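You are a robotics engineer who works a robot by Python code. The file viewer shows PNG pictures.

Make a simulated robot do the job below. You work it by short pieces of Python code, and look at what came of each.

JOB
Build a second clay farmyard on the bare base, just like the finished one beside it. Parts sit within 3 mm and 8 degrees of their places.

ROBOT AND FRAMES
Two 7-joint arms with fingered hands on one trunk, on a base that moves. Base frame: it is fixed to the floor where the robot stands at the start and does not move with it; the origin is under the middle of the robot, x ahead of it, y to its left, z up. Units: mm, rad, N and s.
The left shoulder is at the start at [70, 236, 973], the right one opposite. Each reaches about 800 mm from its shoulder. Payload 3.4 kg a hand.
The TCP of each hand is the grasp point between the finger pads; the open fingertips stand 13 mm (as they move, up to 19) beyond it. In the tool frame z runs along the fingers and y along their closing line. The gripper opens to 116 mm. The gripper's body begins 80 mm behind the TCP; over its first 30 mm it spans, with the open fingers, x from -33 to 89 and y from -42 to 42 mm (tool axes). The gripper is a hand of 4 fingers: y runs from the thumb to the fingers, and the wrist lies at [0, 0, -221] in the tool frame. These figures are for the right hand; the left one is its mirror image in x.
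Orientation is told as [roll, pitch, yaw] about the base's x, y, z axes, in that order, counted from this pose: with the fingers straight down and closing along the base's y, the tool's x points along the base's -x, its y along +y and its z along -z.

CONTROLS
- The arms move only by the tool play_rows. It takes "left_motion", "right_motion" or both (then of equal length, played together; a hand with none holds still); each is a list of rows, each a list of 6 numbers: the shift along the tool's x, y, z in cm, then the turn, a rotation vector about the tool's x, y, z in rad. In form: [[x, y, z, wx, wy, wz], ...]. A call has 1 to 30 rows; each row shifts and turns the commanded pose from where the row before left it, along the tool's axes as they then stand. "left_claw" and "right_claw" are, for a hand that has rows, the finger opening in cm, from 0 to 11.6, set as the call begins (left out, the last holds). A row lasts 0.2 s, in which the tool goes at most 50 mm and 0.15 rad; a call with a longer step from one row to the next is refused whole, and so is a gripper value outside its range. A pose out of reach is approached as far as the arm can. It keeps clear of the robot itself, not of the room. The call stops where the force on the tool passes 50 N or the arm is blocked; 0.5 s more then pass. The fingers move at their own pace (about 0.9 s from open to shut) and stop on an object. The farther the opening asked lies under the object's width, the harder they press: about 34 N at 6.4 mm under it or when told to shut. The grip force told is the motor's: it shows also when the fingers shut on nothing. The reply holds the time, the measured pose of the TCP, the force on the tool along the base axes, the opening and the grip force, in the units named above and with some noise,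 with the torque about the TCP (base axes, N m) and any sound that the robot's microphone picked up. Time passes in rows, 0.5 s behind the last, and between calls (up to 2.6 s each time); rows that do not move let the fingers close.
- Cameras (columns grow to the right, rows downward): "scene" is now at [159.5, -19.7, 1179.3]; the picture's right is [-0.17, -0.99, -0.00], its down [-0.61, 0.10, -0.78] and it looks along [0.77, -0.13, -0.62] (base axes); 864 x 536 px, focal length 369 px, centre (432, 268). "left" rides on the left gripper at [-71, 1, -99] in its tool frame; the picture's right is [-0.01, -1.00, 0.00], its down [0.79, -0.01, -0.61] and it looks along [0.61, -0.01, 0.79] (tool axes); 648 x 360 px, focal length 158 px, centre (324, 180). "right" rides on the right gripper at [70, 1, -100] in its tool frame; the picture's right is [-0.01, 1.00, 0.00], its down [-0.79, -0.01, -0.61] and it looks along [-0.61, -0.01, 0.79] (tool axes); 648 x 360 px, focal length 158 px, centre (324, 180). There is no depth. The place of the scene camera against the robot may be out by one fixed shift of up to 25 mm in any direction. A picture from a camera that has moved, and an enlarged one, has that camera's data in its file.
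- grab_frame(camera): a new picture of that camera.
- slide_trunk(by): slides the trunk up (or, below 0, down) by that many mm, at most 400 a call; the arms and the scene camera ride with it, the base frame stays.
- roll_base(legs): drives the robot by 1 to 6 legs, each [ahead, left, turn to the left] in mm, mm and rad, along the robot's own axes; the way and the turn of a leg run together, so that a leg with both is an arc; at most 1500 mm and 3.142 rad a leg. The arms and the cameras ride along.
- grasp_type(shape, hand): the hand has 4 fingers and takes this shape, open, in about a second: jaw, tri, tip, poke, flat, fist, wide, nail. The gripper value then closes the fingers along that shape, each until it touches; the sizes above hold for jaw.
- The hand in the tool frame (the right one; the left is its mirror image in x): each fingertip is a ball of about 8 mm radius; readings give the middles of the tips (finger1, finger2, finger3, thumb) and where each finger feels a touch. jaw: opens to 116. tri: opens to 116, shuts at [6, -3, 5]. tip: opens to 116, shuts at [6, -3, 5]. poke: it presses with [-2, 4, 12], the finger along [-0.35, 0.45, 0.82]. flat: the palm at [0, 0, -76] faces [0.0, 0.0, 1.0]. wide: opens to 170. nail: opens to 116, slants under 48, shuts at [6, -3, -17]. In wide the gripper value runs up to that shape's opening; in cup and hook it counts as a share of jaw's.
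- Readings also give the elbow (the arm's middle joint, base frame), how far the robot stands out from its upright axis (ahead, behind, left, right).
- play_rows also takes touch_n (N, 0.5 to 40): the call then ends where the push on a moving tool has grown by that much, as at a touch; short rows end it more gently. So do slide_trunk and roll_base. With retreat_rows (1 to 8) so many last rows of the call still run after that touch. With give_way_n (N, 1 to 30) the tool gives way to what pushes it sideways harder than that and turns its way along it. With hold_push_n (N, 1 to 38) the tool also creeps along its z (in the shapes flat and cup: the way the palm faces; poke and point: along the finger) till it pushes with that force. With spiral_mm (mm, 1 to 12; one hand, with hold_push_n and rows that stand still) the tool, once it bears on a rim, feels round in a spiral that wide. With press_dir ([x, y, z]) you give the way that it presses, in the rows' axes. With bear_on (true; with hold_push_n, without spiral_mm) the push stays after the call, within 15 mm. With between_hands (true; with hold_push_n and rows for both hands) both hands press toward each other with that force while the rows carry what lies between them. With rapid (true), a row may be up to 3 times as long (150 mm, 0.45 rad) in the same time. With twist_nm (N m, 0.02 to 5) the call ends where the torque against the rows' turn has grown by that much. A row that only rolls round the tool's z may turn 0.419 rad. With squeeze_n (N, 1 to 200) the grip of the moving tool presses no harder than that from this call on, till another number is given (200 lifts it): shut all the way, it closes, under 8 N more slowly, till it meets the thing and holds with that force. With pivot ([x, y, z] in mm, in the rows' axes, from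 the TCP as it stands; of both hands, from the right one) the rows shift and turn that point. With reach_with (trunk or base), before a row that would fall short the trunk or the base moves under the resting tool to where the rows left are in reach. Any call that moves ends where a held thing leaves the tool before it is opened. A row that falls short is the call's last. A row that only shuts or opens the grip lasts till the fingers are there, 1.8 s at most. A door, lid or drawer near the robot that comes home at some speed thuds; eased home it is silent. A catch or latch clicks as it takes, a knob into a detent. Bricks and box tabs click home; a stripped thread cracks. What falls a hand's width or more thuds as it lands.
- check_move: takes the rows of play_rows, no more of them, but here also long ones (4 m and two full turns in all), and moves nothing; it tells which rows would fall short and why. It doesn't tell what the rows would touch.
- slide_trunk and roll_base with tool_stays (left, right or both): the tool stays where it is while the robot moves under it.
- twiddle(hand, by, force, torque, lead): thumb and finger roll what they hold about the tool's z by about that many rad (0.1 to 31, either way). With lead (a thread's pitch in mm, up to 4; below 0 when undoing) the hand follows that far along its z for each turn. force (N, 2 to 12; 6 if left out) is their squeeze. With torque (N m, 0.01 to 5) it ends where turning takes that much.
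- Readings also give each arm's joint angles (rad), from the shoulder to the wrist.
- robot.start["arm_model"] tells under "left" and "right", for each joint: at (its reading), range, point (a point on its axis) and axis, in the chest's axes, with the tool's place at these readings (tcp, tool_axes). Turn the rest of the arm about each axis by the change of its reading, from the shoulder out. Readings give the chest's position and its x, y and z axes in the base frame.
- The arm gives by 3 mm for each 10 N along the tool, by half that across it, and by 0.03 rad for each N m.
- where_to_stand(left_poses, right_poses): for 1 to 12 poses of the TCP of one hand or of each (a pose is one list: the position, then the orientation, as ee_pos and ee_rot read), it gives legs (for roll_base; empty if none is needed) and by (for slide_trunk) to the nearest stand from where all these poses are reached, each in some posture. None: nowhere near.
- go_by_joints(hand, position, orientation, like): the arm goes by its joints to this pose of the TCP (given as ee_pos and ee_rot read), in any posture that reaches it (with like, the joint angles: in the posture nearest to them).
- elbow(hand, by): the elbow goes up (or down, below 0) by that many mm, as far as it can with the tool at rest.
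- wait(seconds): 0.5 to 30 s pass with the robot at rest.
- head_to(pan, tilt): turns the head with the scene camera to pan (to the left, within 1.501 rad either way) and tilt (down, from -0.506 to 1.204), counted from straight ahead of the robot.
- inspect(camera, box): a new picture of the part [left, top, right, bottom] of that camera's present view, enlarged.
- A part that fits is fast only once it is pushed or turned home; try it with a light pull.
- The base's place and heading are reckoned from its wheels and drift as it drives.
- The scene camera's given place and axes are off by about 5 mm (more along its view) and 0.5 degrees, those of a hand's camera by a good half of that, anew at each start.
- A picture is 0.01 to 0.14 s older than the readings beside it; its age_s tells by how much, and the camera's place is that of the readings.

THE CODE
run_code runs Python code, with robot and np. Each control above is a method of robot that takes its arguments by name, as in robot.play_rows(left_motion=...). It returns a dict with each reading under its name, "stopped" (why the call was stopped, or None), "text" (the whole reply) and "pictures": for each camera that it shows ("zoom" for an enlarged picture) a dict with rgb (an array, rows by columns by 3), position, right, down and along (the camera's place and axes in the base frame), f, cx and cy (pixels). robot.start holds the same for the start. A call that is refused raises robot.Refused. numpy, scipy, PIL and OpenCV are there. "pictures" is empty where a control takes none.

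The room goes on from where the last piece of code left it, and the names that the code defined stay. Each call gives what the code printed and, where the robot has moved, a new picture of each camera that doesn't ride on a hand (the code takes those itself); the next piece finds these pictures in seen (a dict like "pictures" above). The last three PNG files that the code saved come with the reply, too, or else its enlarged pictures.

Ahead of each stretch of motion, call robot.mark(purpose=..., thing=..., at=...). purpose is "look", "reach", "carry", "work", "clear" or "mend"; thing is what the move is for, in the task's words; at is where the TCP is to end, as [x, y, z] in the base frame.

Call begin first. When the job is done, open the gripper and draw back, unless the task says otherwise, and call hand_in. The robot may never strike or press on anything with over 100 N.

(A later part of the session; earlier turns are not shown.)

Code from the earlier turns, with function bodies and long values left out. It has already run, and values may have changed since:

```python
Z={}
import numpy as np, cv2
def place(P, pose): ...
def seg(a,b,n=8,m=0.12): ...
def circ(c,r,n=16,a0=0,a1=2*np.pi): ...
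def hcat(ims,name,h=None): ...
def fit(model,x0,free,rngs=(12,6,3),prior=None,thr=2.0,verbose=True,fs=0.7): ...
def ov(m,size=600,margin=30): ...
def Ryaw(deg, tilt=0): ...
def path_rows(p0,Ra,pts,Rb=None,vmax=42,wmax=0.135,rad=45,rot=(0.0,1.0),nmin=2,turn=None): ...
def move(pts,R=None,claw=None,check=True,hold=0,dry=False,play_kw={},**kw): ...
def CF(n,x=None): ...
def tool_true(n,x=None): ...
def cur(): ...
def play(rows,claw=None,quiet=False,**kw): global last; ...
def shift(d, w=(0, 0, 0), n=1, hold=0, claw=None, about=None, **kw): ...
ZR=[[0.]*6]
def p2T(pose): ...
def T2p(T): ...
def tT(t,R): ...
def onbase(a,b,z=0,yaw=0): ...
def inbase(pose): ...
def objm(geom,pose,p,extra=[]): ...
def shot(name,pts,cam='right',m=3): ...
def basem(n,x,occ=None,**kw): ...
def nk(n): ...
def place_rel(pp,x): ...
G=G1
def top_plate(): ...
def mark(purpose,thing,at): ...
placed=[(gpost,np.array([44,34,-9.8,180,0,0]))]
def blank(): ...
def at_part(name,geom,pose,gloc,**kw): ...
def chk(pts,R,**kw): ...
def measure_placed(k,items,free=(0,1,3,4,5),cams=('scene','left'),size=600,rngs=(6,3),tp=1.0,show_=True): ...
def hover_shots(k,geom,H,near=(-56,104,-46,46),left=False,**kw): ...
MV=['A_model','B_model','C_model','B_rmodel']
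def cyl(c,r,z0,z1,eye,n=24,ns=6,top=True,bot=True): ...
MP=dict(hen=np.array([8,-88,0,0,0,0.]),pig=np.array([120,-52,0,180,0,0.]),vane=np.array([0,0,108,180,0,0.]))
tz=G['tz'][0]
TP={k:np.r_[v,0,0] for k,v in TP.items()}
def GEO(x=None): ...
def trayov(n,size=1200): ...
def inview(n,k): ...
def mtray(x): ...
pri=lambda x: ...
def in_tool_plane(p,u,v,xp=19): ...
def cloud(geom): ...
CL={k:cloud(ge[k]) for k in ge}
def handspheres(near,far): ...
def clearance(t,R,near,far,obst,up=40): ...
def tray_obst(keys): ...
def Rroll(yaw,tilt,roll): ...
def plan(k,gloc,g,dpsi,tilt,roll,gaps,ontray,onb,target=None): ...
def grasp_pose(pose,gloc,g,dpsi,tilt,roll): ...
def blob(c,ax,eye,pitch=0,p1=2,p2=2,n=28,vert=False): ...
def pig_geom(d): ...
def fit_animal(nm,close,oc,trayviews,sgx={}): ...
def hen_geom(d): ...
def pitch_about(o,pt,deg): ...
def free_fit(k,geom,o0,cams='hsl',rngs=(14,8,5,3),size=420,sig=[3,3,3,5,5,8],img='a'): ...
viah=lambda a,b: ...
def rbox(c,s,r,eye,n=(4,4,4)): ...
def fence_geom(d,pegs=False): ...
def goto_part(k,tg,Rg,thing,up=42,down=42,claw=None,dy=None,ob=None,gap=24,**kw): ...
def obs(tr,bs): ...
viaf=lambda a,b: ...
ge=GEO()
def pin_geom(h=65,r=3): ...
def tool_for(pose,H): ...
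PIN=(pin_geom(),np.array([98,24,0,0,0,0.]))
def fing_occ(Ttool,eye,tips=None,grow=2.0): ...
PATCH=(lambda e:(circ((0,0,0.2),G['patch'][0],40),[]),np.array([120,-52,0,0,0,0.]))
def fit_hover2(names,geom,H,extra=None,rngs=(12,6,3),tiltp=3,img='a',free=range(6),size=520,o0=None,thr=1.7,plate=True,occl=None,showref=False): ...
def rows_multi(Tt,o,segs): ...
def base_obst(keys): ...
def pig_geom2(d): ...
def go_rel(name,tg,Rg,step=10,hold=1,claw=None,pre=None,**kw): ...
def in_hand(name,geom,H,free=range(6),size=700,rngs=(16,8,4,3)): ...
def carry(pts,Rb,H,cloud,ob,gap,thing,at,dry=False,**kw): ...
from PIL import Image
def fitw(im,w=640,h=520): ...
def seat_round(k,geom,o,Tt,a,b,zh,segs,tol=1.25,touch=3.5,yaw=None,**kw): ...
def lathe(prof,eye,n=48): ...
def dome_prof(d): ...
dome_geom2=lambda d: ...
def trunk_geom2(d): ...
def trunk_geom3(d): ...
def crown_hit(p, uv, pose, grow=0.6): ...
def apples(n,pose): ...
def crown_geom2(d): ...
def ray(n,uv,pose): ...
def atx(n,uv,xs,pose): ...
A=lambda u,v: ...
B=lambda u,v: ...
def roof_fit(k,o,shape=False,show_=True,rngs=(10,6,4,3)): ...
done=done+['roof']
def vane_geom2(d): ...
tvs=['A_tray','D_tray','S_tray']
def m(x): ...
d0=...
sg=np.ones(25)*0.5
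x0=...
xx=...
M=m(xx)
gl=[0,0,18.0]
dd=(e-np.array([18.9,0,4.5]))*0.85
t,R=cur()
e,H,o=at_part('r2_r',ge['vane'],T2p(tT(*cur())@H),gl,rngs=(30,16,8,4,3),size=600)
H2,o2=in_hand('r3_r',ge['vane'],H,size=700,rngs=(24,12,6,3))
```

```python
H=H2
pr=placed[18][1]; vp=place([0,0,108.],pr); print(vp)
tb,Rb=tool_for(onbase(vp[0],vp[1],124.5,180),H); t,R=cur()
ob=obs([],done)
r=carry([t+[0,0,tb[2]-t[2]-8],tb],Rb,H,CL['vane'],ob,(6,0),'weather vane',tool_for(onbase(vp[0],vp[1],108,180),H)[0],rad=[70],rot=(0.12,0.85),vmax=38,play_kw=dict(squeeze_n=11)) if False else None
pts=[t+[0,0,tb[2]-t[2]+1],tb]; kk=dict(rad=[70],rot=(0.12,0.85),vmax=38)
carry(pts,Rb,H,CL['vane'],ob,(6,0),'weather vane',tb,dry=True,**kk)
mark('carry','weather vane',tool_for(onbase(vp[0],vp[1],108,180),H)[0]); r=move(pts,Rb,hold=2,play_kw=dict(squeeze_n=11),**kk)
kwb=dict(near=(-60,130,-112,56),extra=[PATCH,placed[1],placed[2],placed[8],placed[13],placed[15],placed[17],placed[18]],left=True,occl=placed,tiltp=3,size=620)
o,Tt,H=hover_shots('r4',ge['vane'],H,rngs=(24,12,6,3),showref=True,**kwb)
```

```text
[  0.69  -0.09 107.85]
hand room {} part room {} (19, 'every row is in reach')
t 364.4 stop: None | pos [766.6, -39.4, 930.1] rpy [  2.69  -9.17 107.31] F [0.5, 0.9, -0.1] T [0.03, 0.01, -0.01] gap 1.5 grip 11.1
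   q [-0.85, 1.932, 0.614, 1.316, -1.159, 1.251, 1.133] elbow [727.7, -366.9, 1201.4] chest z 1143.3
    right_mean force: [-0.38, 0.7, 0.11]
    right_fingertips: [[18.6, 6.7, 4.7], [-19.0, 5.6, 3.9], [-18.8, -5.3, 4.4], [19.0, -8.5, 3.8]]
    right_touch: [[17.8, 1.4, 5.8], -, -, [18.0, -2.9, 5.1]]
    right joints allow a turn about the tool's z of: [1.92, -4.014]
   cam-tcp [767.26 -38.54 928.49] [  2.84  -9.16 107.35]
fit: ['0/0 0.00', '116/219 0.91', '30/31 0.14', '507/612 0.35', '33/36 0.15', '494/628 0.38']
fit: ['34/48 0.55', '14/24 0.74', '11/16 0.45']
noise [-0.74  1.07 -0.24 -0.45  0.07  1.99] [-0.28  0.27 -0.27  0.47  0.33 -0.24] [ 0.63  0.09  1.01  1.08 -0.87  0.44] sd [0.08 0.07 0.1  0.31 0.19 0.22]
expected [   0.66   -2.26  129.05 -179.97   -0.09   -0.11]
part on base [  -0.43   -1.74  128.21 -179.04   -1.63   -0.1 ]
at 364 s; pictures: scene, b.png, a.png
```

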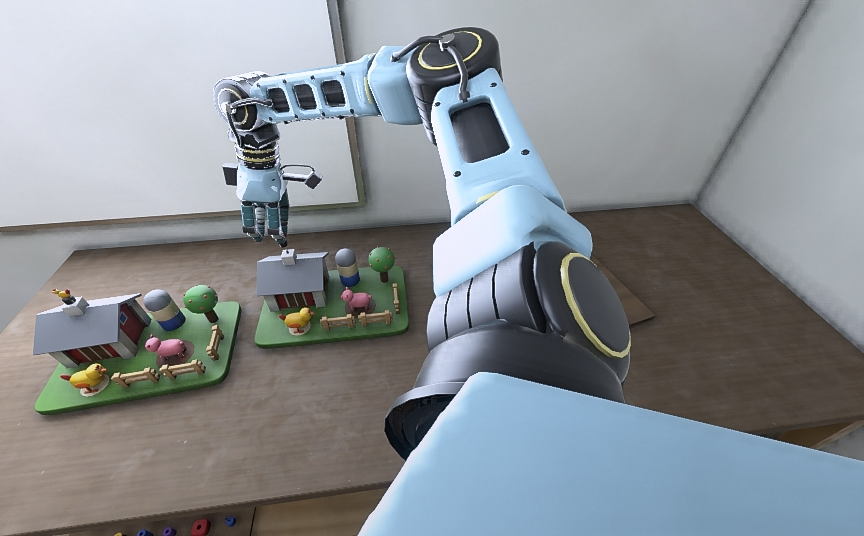

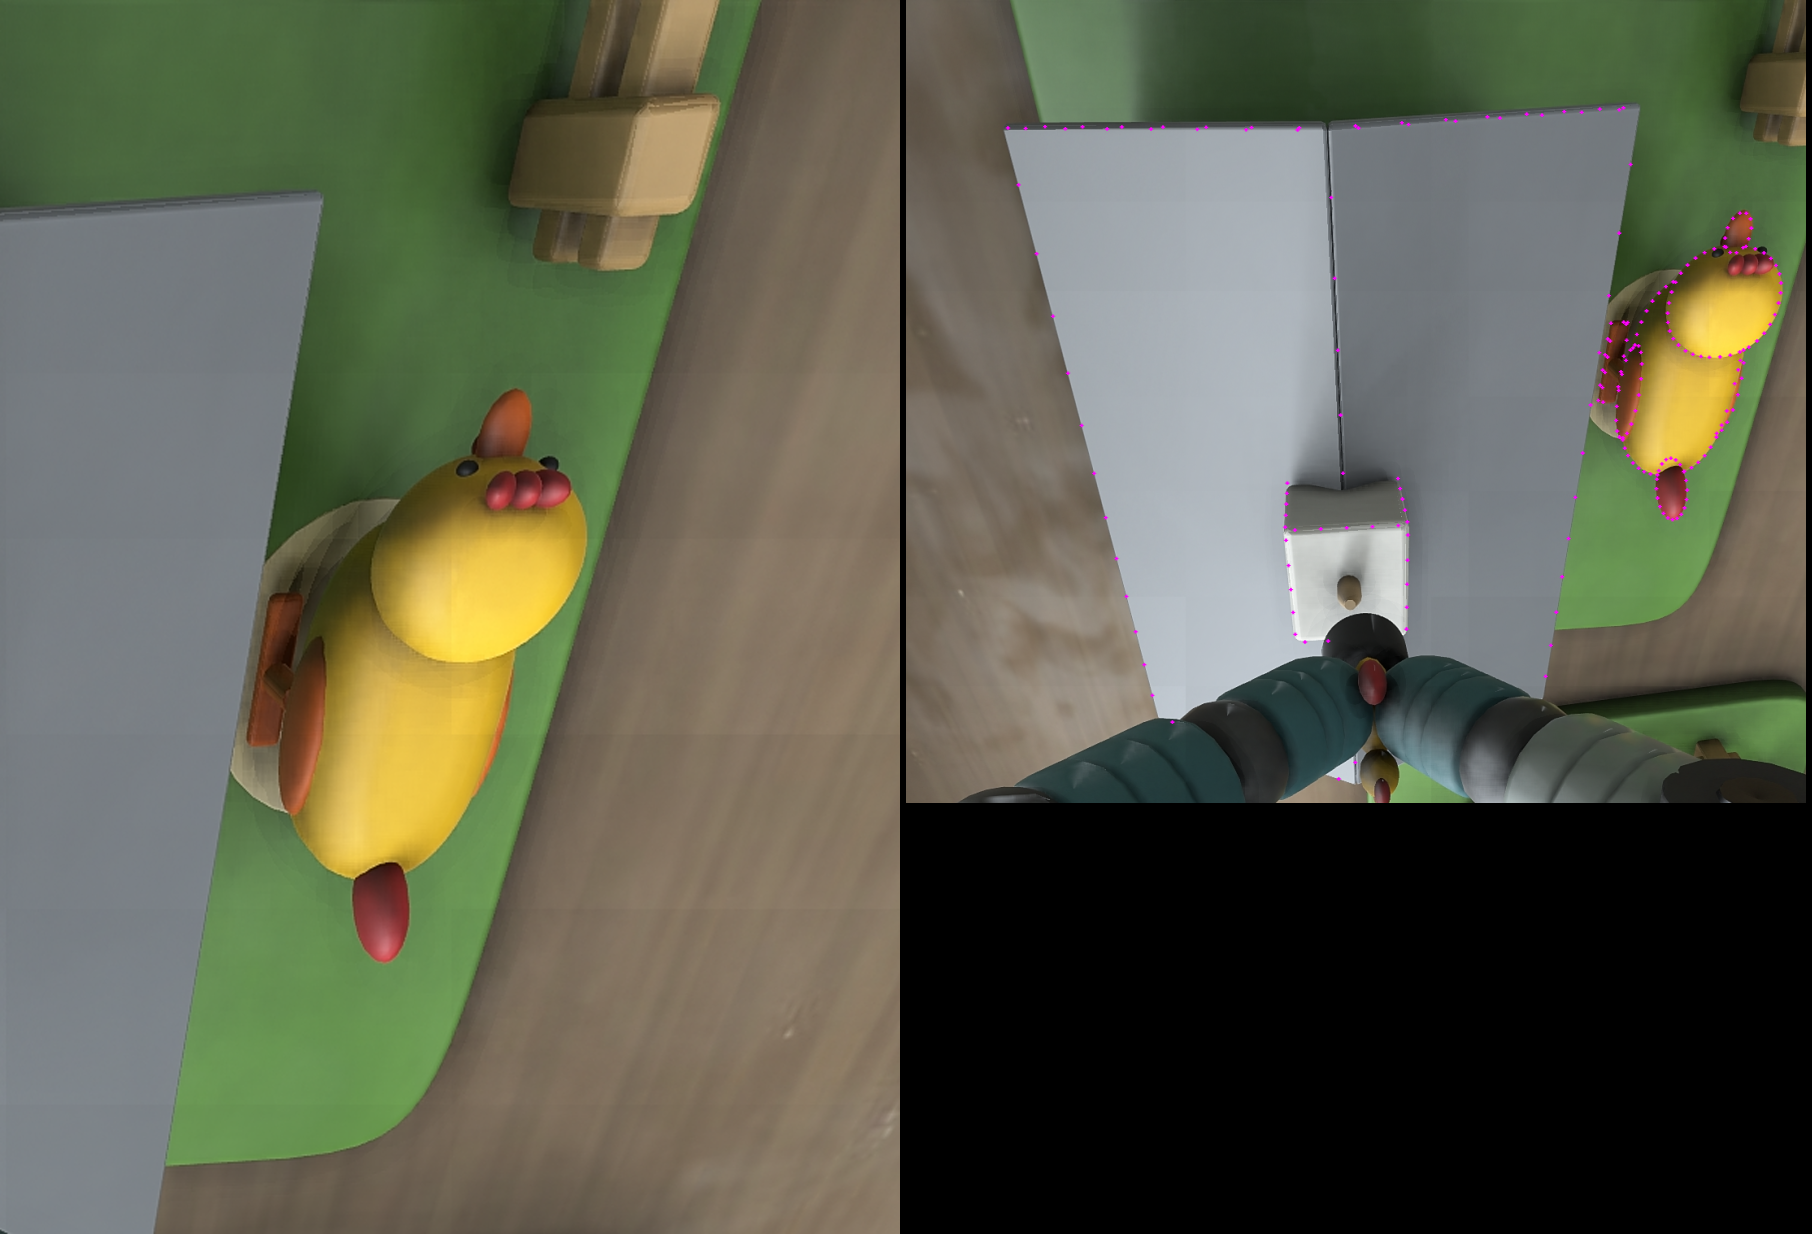

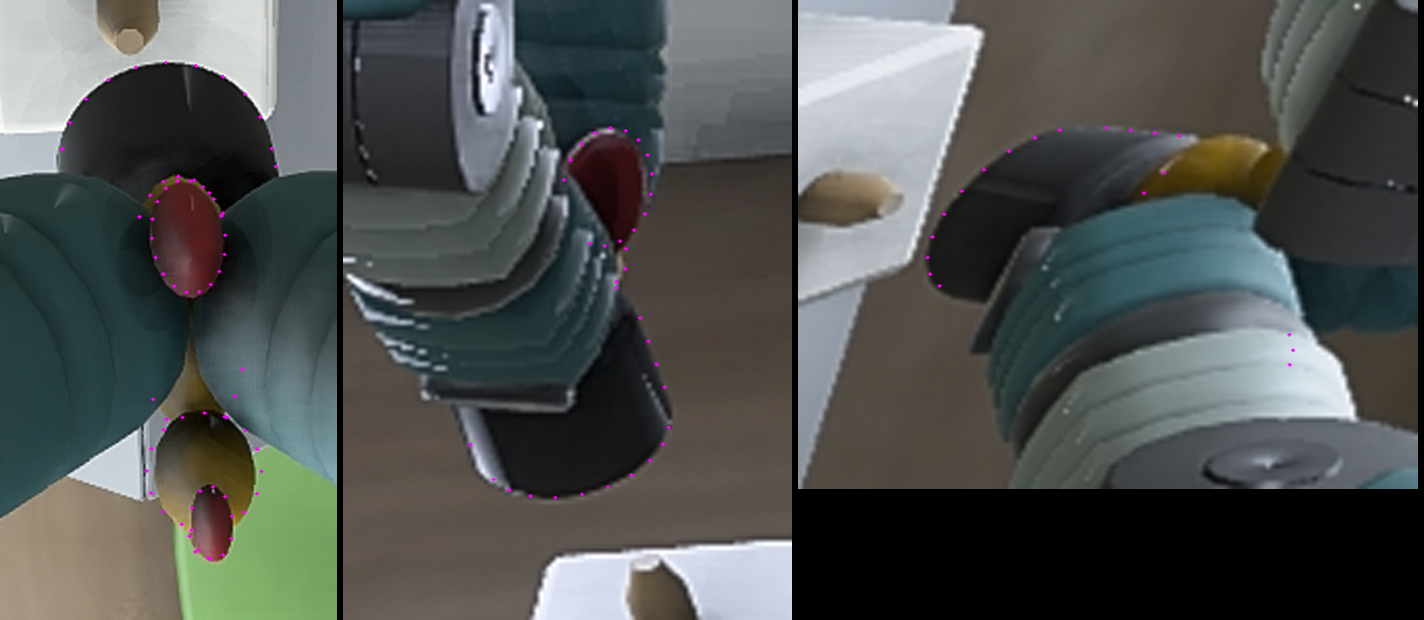

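```python
def vpin_geom(d):
    r,h,rt,tl=d[:4]
    def g(e):
        e=np.array(e,float); a0=np.arctan2(e[1],e[0])
        side=np.concatenate([seg(np.array([np.cos(a0+s)*r,np.sin(a0+s)*r,h-tl]),np.array([np.cos(a0+s)*rt,np.sin(a0+s)*rt,h]),2,0.25) for s in(-np.pi/2,np.pi/2)])
        return np.r_[cyl((0,0),r,0.5,h-tl,e,ns=4,top=False,bot=False)[0],circ((0,0,h),rt,8),circ((0,0,0.2),r,6,a0-1.2,a0+1.2),side],[]
    return g
def pin_fit(k,d0,po,shape=True,cams='hsl'):
    ns=[k+'_'+c for c in cams]; m=lambda x:[objm(vpin_geom(x['d']),onbase(*x['p'],0),CF(n)) for n in ns]
    x=fit(m,dict(d=d0,p=po),dict(d=None,p=None) if shape else dict(p=None),rngs=(10,6,4,3),prior=lambda x:np.r_[(x['d']-d0)/0.7,(x['p']-po)/1.5]); print(x['d'],x['p']); hcat([ov(q,400,25) for q in m(x)],'a'); return x
xp=pin_fit('r4',np.array([2.2,8.0,1.0,3.0]),np.array([0.7,-0.1,107.85]))
```

```text
fit: ['25/26 0.17', '23/26 0.32', '21/26 0.40']
[2.17 7.24 1.   2.76] [  0.93  -0.07 108.04]
at 364 s; pictures: a.png
```

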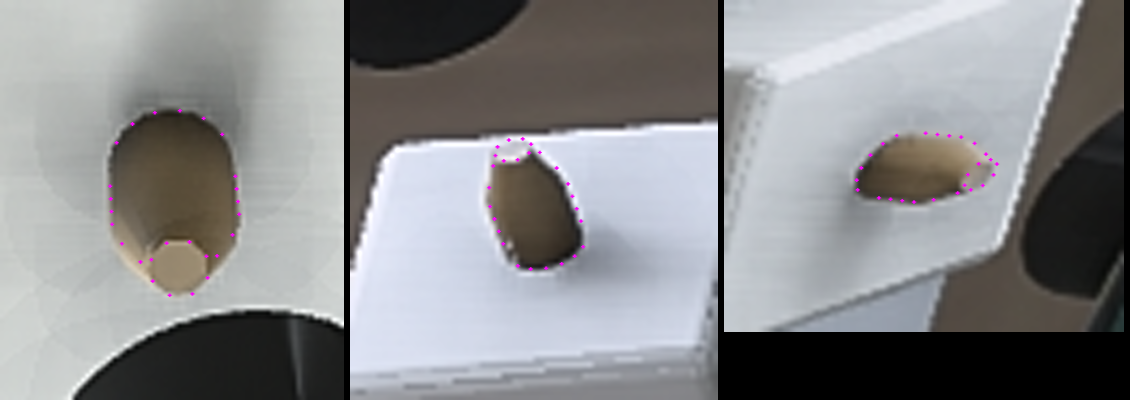

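```python
VPIN=(vpin_geom(xp['d']),np.r_[xp['p'],0,0,0]); kwb['extra']=kwb['extra']+[VPIN]
o,Tt,H=seat_round('r5',ge['vane'],o,Tt,0.9,-0.07,119.5,[(103,1.7)],tol=0.9,touch=3,yaw=180,**kwb)
```

```text
fit: ['0/2 1.26', '104/208 1.00', '29/31 0.11', '510/626 0.35', '34/36 0.15', '497/636 0.38']
fit: ['33/47 0.48', '18/23 0.49', '13/18 0.28']
noise [ 0.02  0.01 -0.34 -0.67 -0.38  1.45] [-0.17  0.26 -0.28  0.47  0.25 -0.13] [ 0.65 -0.03  1.04  0.78 -0.97  0.67] sd [0.07 0.07 0.1  0.3  0.17 0.23]
expected [  0.69   1.13 116.92 179.85  -0.    -0.21]
part on base [  0.74   1.14 116.89 179.86  -0.14  -0.  ]
fit: ['0/2 1.56', '107/209 0.96', '31/31 0.14', '517/624 0.35', '34/36 0.14', '503/642 0.36']
fit: ['33/47 0.51', '19/24 0.55', '11/18 0.30']
noise [-0.35  0.01 -0.24 -0.65  0.57  2.43] [-0.17  0.28 -0.26  0.47  0.18 -0.16] [ 0.66 -0.02  1.01  0.74 -0.86  0.57] sd [0.07 0.07 0.1  0.3  0.18 0.23]
expected [  0.63   0.84 116.49 179.87  -0.06   0.  ]
part on base [  0.62   0.84 116.5  179.87  -0.07  -0.04]
9 rows
t 368.9 stop: stopped in row 8 (right hand): the force on the tool changed by as much as was asked; the commanded pose now lies on the row's line, as far along as the tool got | pos [768.4, -40.6, 910.5] rpy [  4.58  -8.77 106.51] F [0.5, 0.2, -0.3] T [0.02, 0.01, 0.04] gap 2.3 grip 7.3
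   q [-0.918, 1.953, 0.613, 1.267, -1.098, 1.222, 1.093] elbow [727.8, -358.7, 1196.2] chest z 1143.3
    right_fingertips: [[18.6, 6.7, 4.7], [-19.0, 5.6, 3.9], [-18.8, -5.3, 4.4], [17.6, -9.3, 3.8]]
    right_touch: [[17.1, 1.9, 5.5], -, -, [17.1, -4.6, 5.1]]
    right joints allow a turn about the tool's z of: [2.443, -4.014]
    heard: snap
    stopped in row 8 (right hand): the force on the tool changed by as much as was asked; the commanded pose now lies on the row's line, as far along as the tool got
   cam-tcp [770.55 -38.02 908.49] [  4.66  -8.57 106.53]
fit: ['0/2 1.29', '97/204 1.03', '29/30 0.15', '506/611 0.38', '34/36 0.10', '478/621 0.42']
fit: ['35/51 0.58', '15/22 0.41', '14/16 0.11']
noise [ 0.51  0.27 -1.36 -1.31 -0.94  2.18] [-0.37 -0.11  0.    0.03  0.38 -0.09] [ 1.    0.14  1.16  1.18 -1.12  0.27] sd [0.07 0.07 0.1  0.31 0.19 0.22]
expected [   1.64   -0.59  108.69 -179.61    0.      0.51]
part on base [   0.66   -0.4   108.66 -176.71    0.01   -1.04]
at 369 s; pictures: scene, a.png
```

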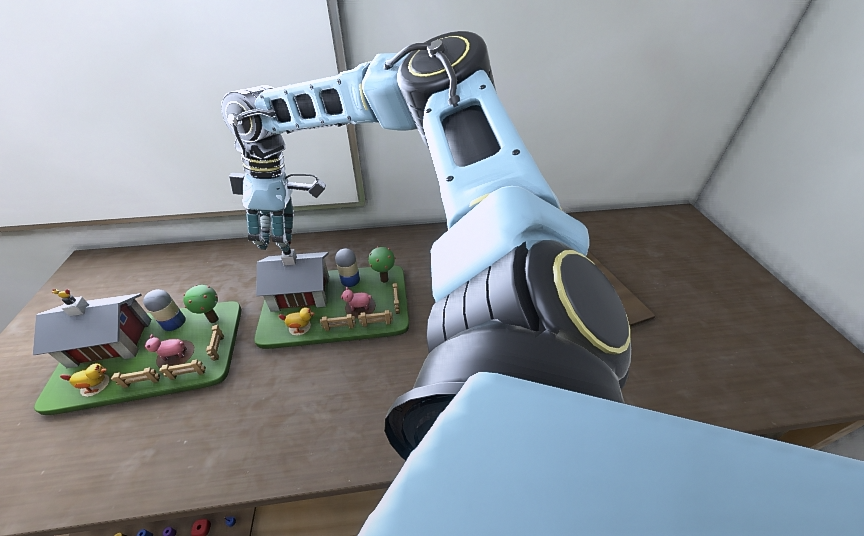

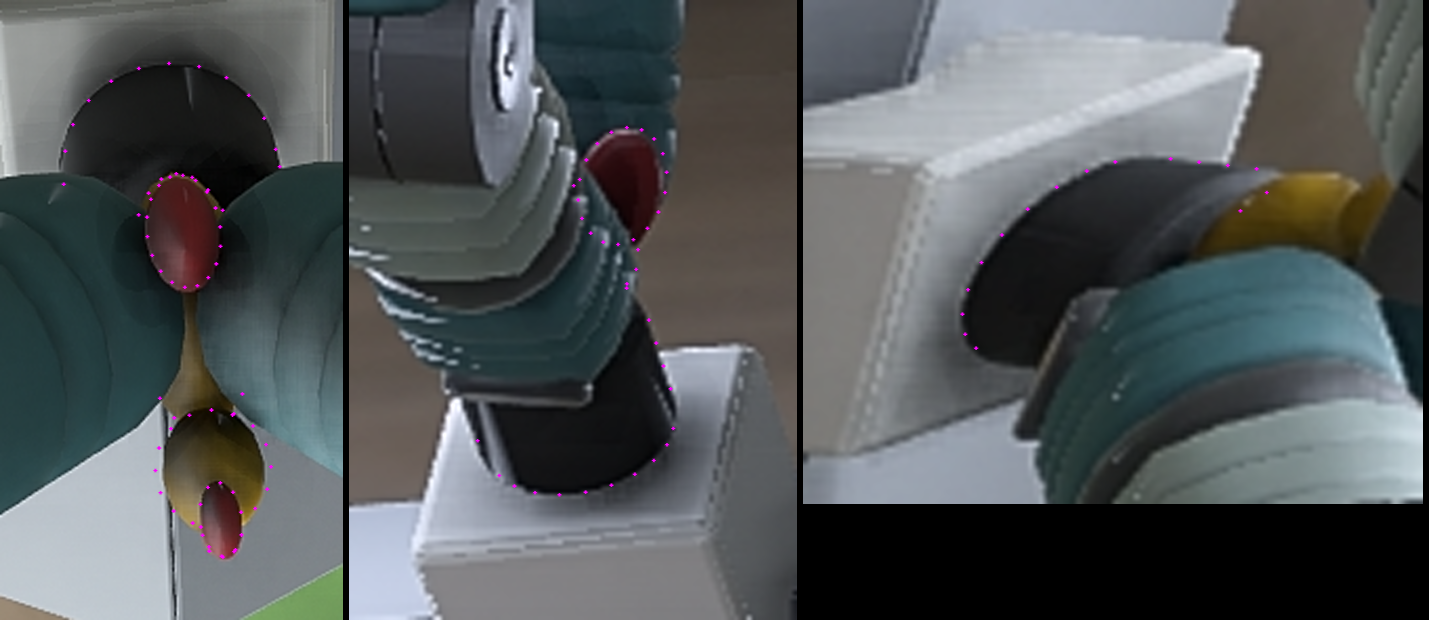

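```python
placed.append((ge['vane'],inbase(o))); done=done+['vane']
ims=[]
for nm,bp_ in(('b',G['bp']),('m',G['mp'])):
    for i,box_ in enumerate([((180,204),(-90,-18)),((116,188),(-108,-92)),((46,118),(-108,-92))]):
        n='s1_%s%d'%(nm,i); shot(n,place([[a,b,z] for a in box_[0] for b in box_[1] for z in(-2,34)],bp_),'scene',m=1); ims.append(fitw(Z[n]['rgb'],640,520))
Image.fromarray(np.vstack([np.hstack(ims[:3]),np.hstack(ims[3:])])).save('a.png')
keep=list(placed); ims=measure_placed('s2',[9,10,11],free=(0,1,2,3,4,5),tp=1.0,size=900); hcat(ims,'b')
```

```text
fit: ['30/31 0.10', '28/36 0.22']
fit: ['313/408 0.39', '256/282 0.27']
9 [  82.45 -100.45    0.51   -0.05    0.31    0.01]
10 [151.27 -99.83   0.7    0.04   0.29  -0.  ]
11 [191.64 -54.56   0.91  90.66  -0.14  -0.32]
noise [array([-0.02, -0.02, -0.04,  0.08, -0.1 ,  0.06]), array([ 0.15, -0.03,  0.63,  0.08, -0.39,  0.23])]
at 369 s; pictures: a.png, b.png
```

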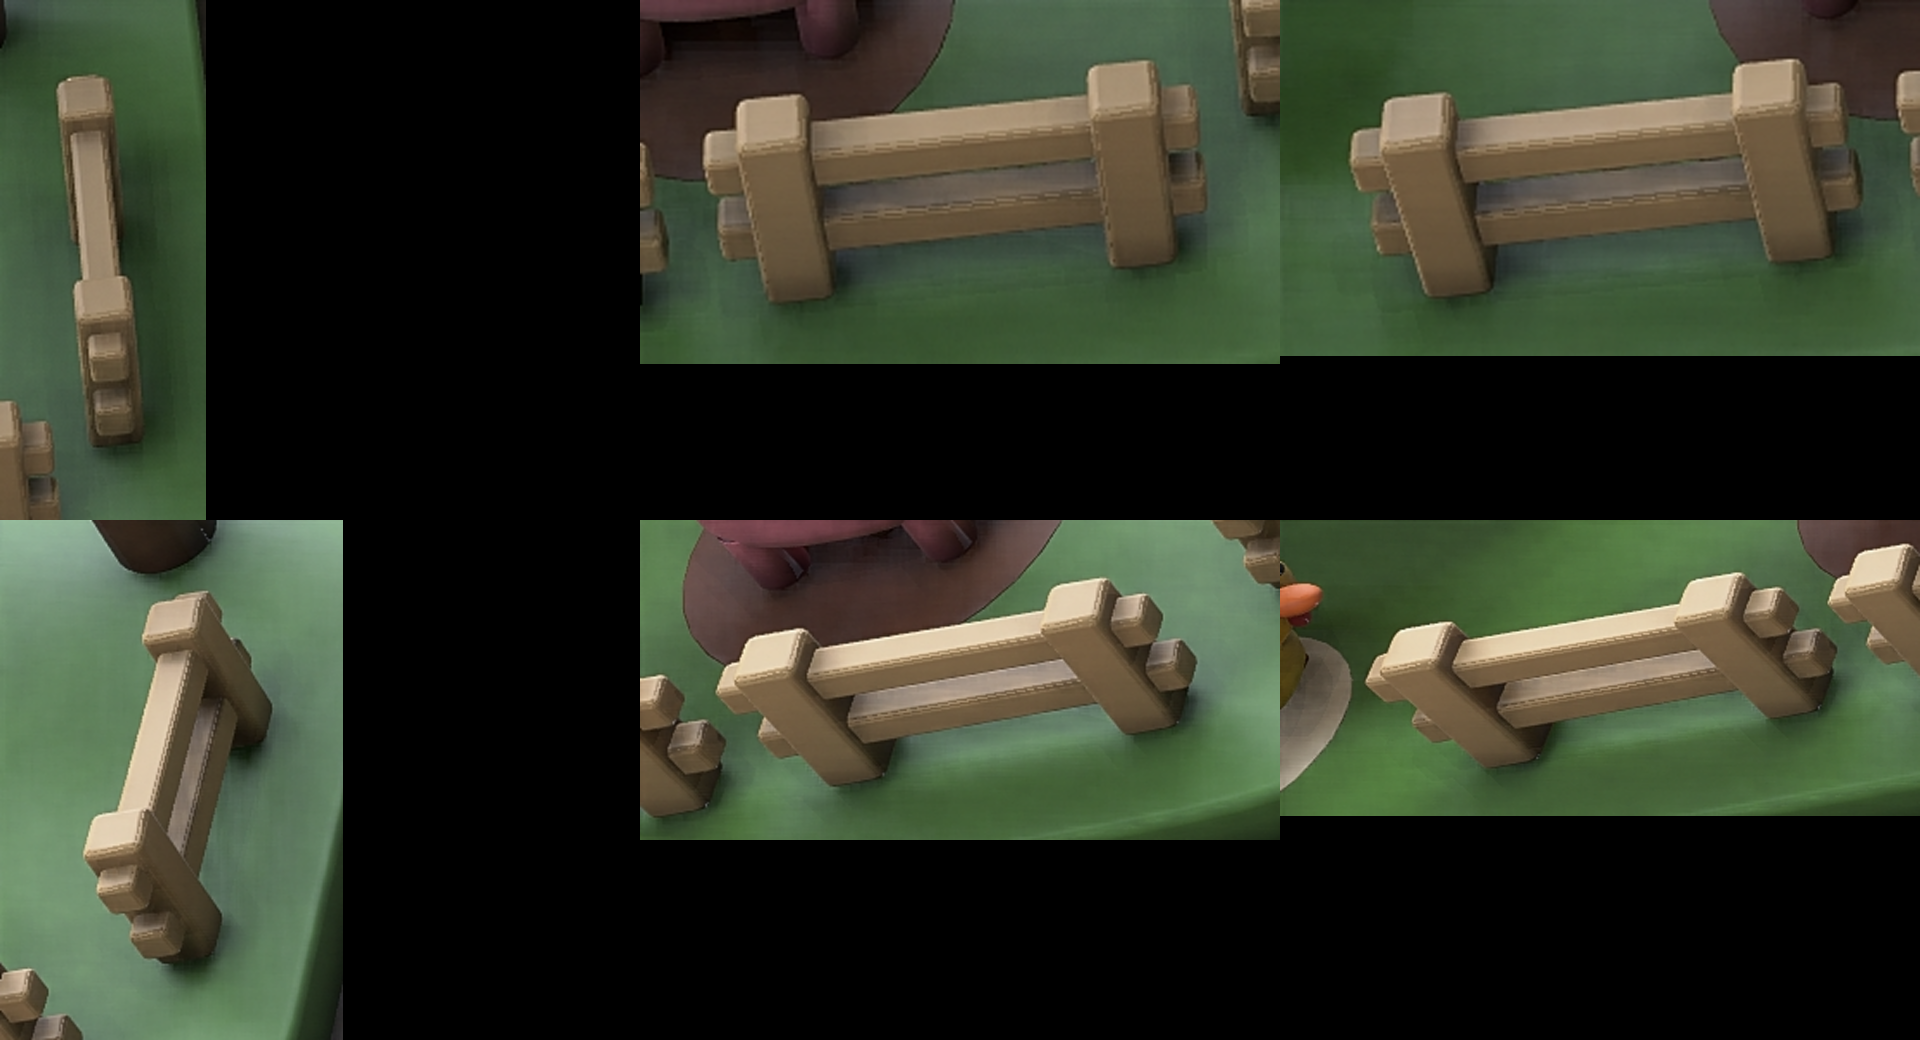

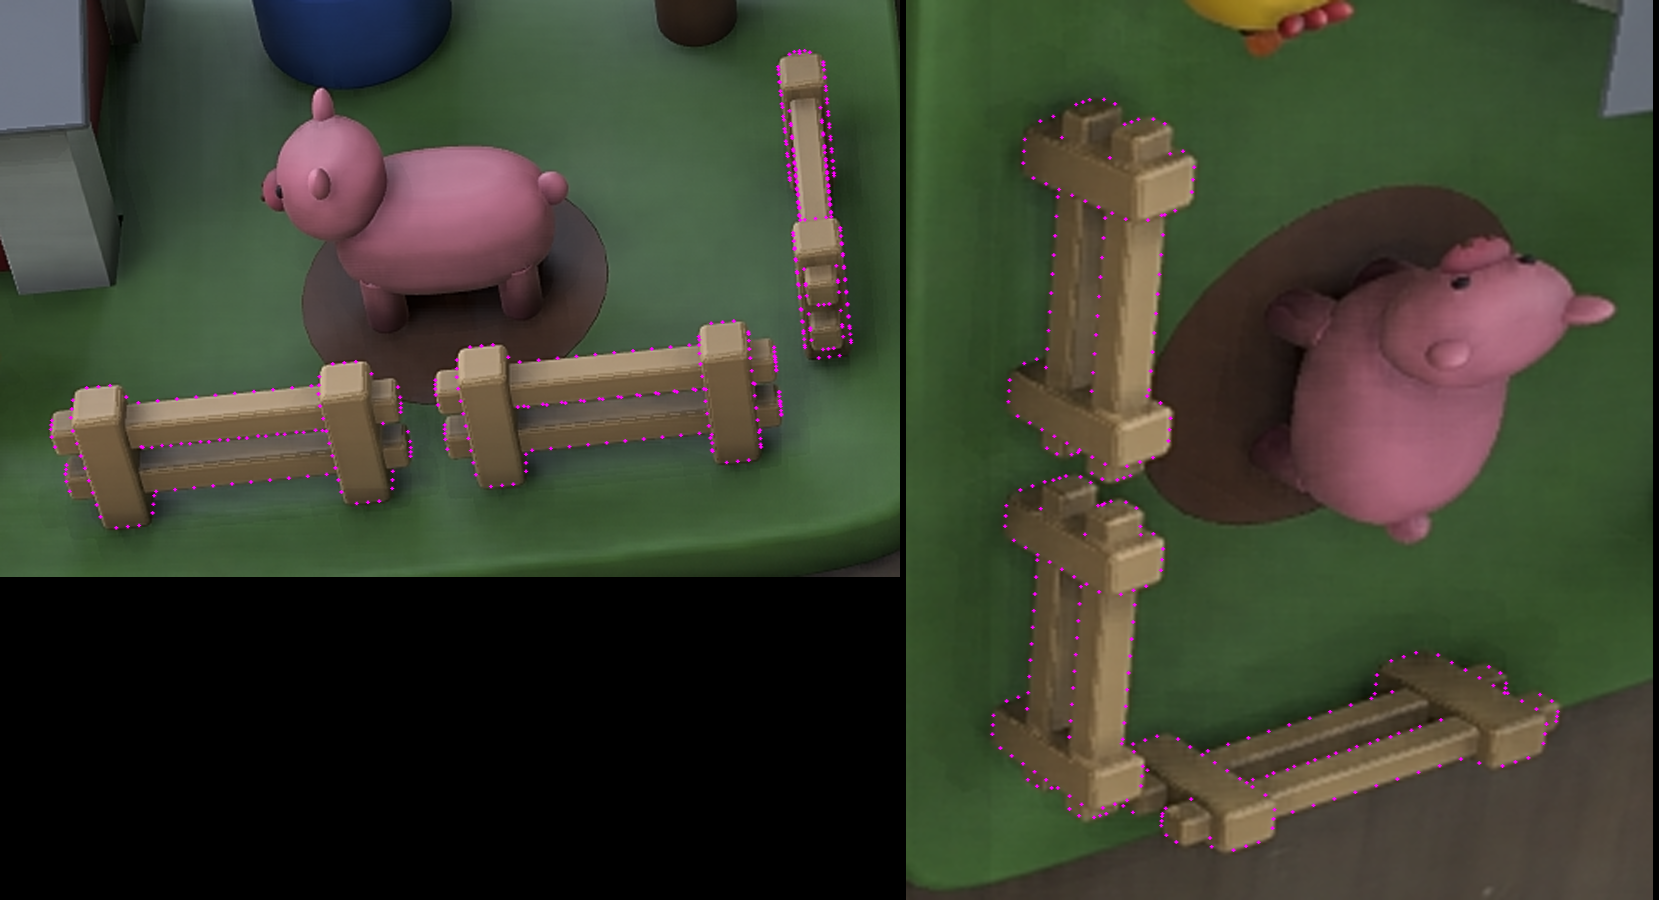

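```python
for k in('k5','k6','m4'):
    ns=[k+'_h',k+'_s',k+'_l']; Tt0=tT(*tool_true(ns[0]))
    tips=np.array([[19,15,4],[-19,16,4],[-19,-17,4],[19,-15,4.]]); FO={n:fing_occ(Tt0,CF(n)['position'],tips=tips,grow=3) for n in ns}
    pl=placed[:12]+([placed[12],placed[13]] if k=='m4' else [])
    OC={n:sum([objm(g,place_rel(pp,G),CF(n))[2]() for g,pp in pl[:9]+pl[12:]],[]) for n in ns}
    def m(x):
        out=[]
        for n in ns:
            p=CF(n,x); oms=[objm(placed[i][0],place_rel(x['q%d'%i],x),p) for i in(9,10,11)]; oc=lambda oms=oms,n=n:sum([o_[2]() for o_ in oms],[])+FO[n]+OC[n]
            out.append(basem(n,x,oc)); out.append((p,np.concatenate([objm(g,place_rel(pp,x),p)[1] for g,pp in(PIN,PATCH)]),oc))
            out.append((p,np.concatenate([o_[1] for o_ in oms]),lambda oc=oc:oc()+top_plate()))
        return out
    x=dict(G,**{'q%d'%i:placed[i][1].copy() for i in(9,10,11)}); ks=[nk(n) for n in ns]
    x=fit(m,x,dict({'q%d'%i:None for i in(9,10,11)},**{k_:None for k_ in ks}),rngs=(6,3),verbose=False,prior=lambda x:np.concatenate([x[k_]/[2,2,2,1,1,1] for k_ in ks]+[x['q%d'%i][4:]/1.0 for i in(9,10,11)]))
    print(k,[x['q%d'%i].round(2).tolist() for i in(9,10,11)])
blank()
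```

```text
k5 [[82.48, -100.46, 0.27, -0.01, -0.11, 0.12], [151.39, -99.62, 0.3, 0.05, 0.08, -0.02], [191.68, -54.24, 0.29, 90.4, -0.09, 0.06]]
k6 [[82.47, -100.44, 0.28, -0.02, -0.03, 0.13], [151.36, -99.67, 0.31, 0.04, 0.04, 0.0], [191.68, -54.29, 0.35, 90.39, -0.07, 0.03]]
m4 [[82.53, -100.31, 0.16, -0.11, 0.13, -0.01], [151.38, -99.63, 0.31, 0.05, -0.01, -0.01], [191.7, -54.26, 0.22, 90.37, -0.08, 0.1]]
at 369 s; pictures: z.png
```

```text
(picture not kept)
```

```python
t,R=cur(); tend=np.array([720,-370,965.]); Rend=Ryaw(107,9)
pts=[t+[0,0,52],tend]; kk=dict(rad=[22],rot=(0.25,0.9))
print(chk(pts,Rend,**kk)); ob=obs([],done)
rows,poses=path_rows(t,R,pts,Rend,**kk); print([ {k:float(v) for k,v in clearance(p_,R_,30,30,ob,up=0)[0].items()} for p_,R_ in poses])
mark('clear','weather vane',tend); play(ZR,claw=30,quiet=True)
r=move(pts,Rend,claw=45,hold=1,**kk)
ims=measure_placed('t1',[18,19],free=(0,1,2,3,4,5),tp=2.0,size=800); hcat(ims,'a')
```

```text
(12, 'every row is in reach')
[{'vane': 10.5}, {}, {}, {}, {}, {}, {}, {}, {}, {}, {}, {}]
t 372.9 stop: None | pos [716.4, -371.4, 965.1] rpy [ -0.17  -9.51 106.8 ] F [0.3, -0.1, 0.9] T [-0.01, 0.02, 0.01] gap 44.9 grip 0.0
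   q [-0.979, 0.538, 1.576, 2.409, -1.599, 2.011, 1.026] elbow [621.7, -642.1, 1018.8] chest z 1144.2
    right_fingertips: [[19.8, 30.2, 4.0], [-18.7, 30.6, 4.3], [-19.3, -30.8, 4.0], [18.0, -29.8, 3.9]]
    right joints allow a turn about the tool's z of: [1.92, -4.014]
   cam-tcp [ 717.94 -370.94  965.02] [ -0.16  -9.43 106.79]
fit: ['30/33 0.10', '18/37 1.27']
fit: ['154/207 0.58', '157/201 0.42']
18 [ 0.3   0.56 -0.72 -0.63  0.11  0.02]
19 [   0.41    0.65  107.69 -176.67   -0.93    0.52]
noise [array([ 0.07, -0.  , -0.18,  0.08, -0.13,  0.  ]), array([-0.14, -0.29,  0.38,  0.19, -0.36, -0.06])]
at 373 s; pictures: scene, a.png
```

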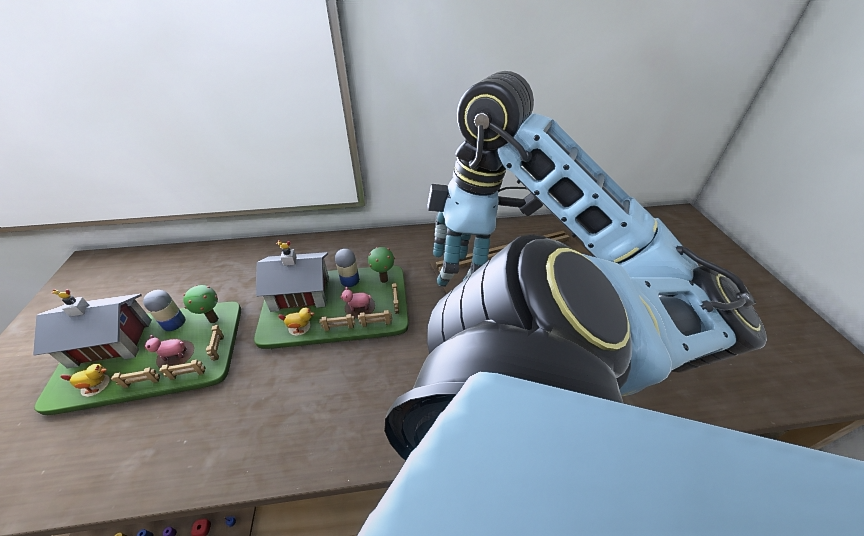

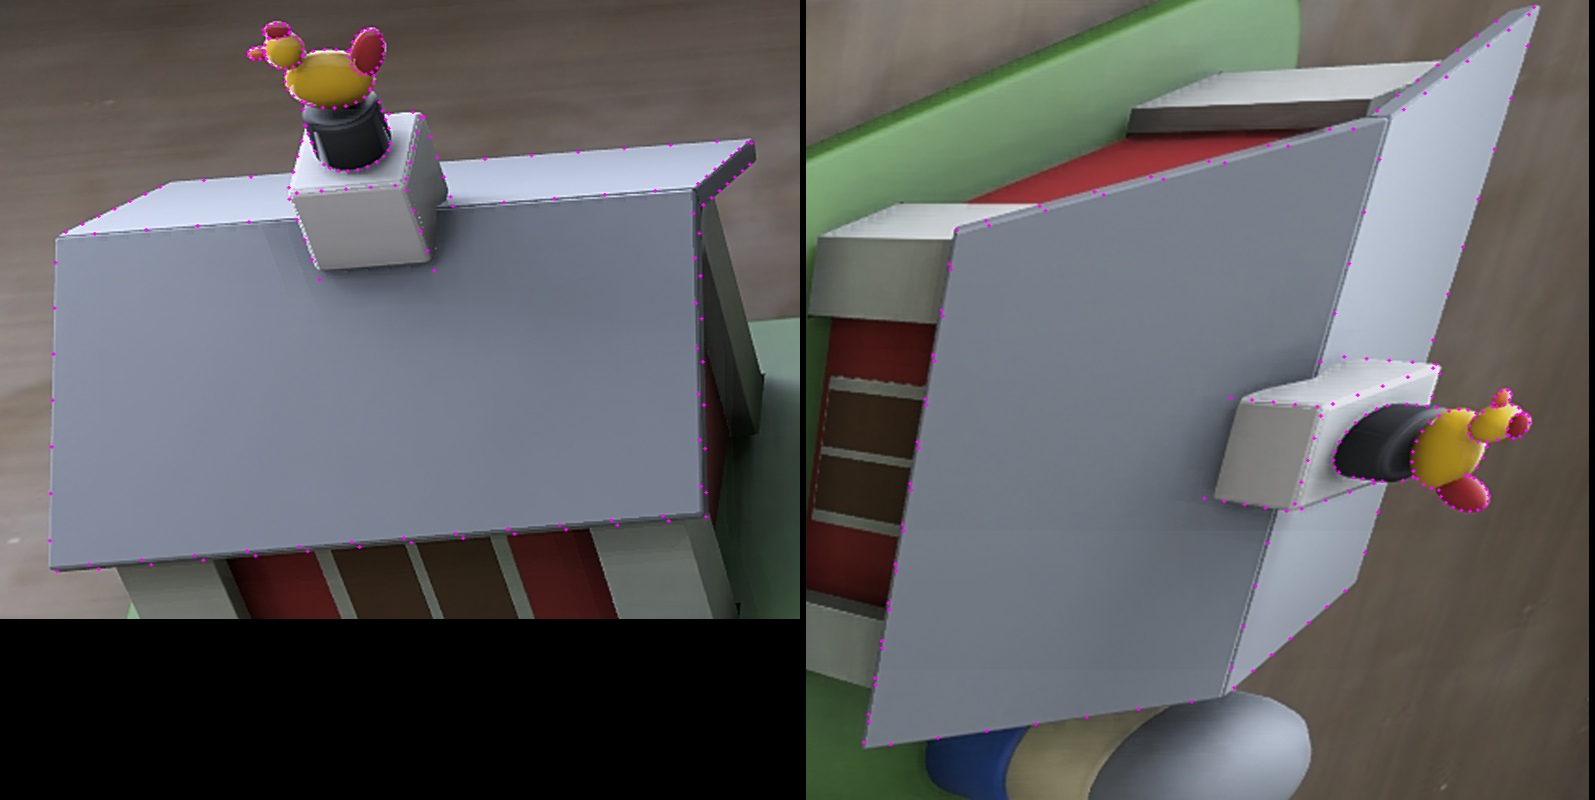

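```python
box3=lambda bp_:place([[a,b,z] for a in(-66,212) for b in(-116,58) for z in(-8,60)]+[[0,0,145],[170,16,85]],bp_)
shot('u1_b',box3(G['bp']),'scene'); shot('u1_m',box3(G['mp']),'scene'); shot('u1_h',box3(G['bp']),'right'); shot('u1_l',box3(G['bp']),'left')
Image.fromarray(np.vstack([np.hstack([fitw(Z['u1_m']['rgb'],900,620),fitw(Z['u1_b']['rgb'],900,620)]),np.hstack([fitw(Z['u1_h']['rgb'],900,620),fitw(Z['u1_l']['rgb'],900,620)])])).save('a.png')
names=['post','post','post','post','door wall','gable L','gable R','back wall','hen','fence0','fence1','fence2','blue','pig','beige','dome','trunk','crown','roof','vane']
measure_placed('u2',[0,1,2,4,5,6,8,9,10,11,12,13,14,15,16,17,18,19],free=(0,1,2,3),tp=1.0,size=200)
fr=robot.grab_frame(camera='right')['pictures']['right']['rgb']; fl=robot.grab_frame(camera='left')['pictures']['left']['rgb']
Image.fromarray(np.hstack([fitw(fr,900,500),fitw(fl,900,500)])).save('b.png')
```

```text
fit: ['31/33 0.09', '18/37 1.26']
fit: ['968/1192 0.36', '852/1025 0.31']
0 [ 43.69  34.2   -9.8  179.79   0.34   0.05]
1 [ 43.33 -33.84  -9.8   89.85  -0.09   0.23]
2 [-44.94 -33.59  -9.81   0.06  -0.22  -0.16]
4 [ -1.01 -34.31   0.19   0.46  -0.04  -0.18]
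5 [-45.21  -0.86  -0.37 -89.76   0.26  -0.06]
6 [41.77  1.21  0.92 92.78 -0.11 -0.15]
8 [  7.39 -87.77  -0.79  -0.29   0.01  -0.1 ]
9 [ 82.26 -99.72  -0.56  -0.04   0.31   0.01]
10 [151.18 -99.1   -0.42  -0.1    0.29  -0.  ]
11 [191.58 -53.66  -0.2   90.69  -0.14  -0.32]
12 [ 98.38  24.65  -0.53 180.     0.     0.  ]
13 [120.02 -51.89  -0.51 180.17   0.     0.  ]
14 [ 98.01  25.55  27.52 180.     0.     0.  ]
15 [97.79 24.96 55.56 -0.    0.    0.  ]
16 [169.94  16.8   -0.39  -0.     0.     0.  ]
17 [169.16  16.54  35.89   0.29   0.     0.  ]
18 [ 0.27  0.61 -0.77 -0.63  0.11  0.02]
19 [   0.39    0.71  107.63 -176.71   -0.93    0.52]
noise [array([ 0.07, -0.01, -0.17,  0.08, -0.14, -0.02]), array([-0.15, -0.32,  0.36,  0.22, -0.37, -0.06])]
at 373 s; pictures: a.png, b.png
```

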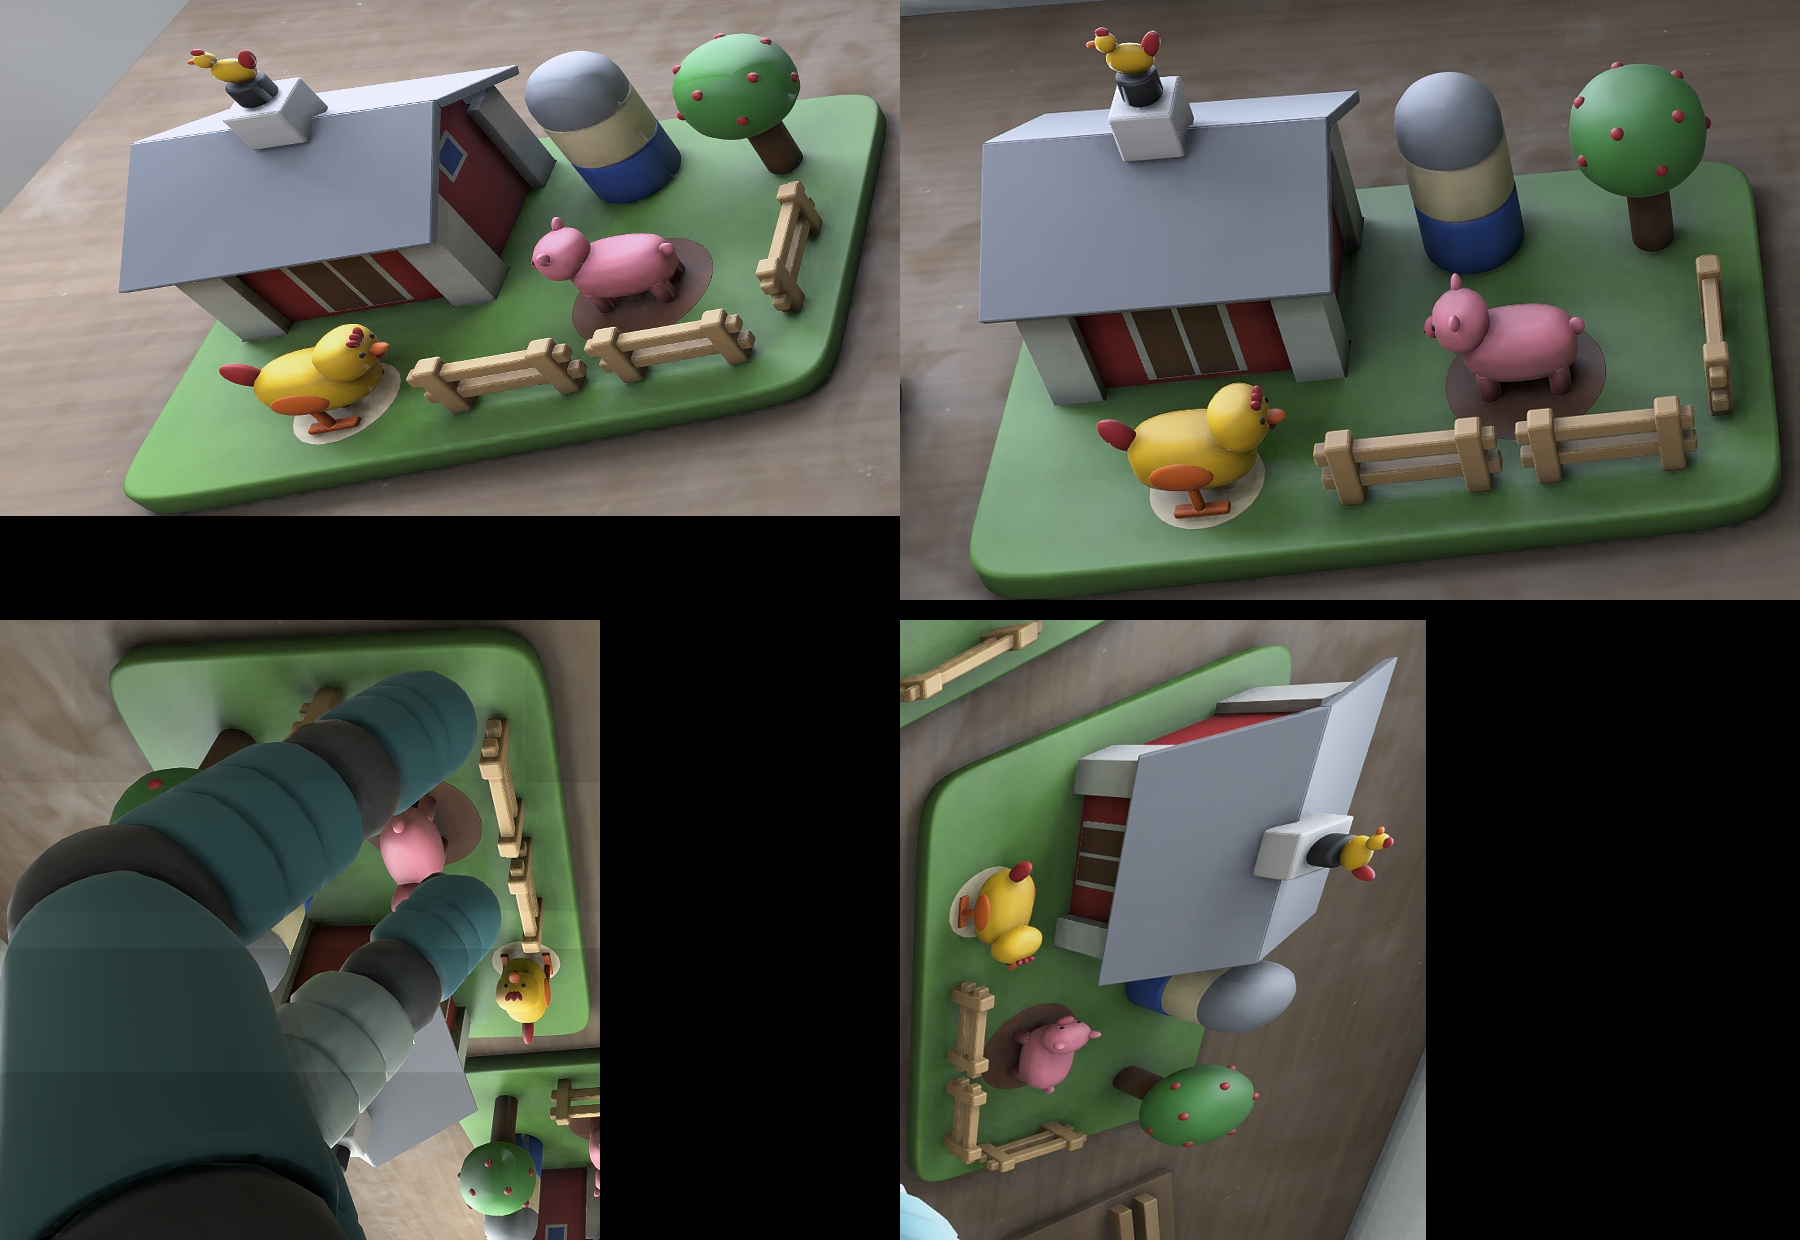

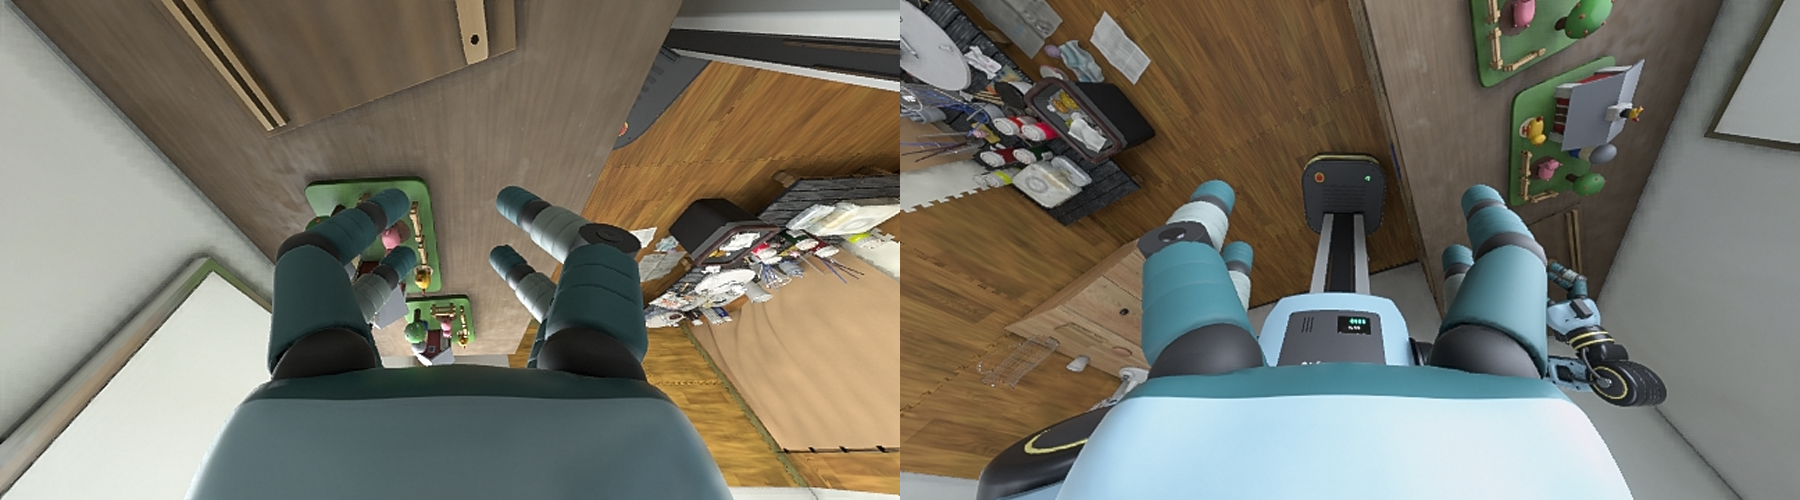

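Request:
hand_in()

```text
Handed in.
```

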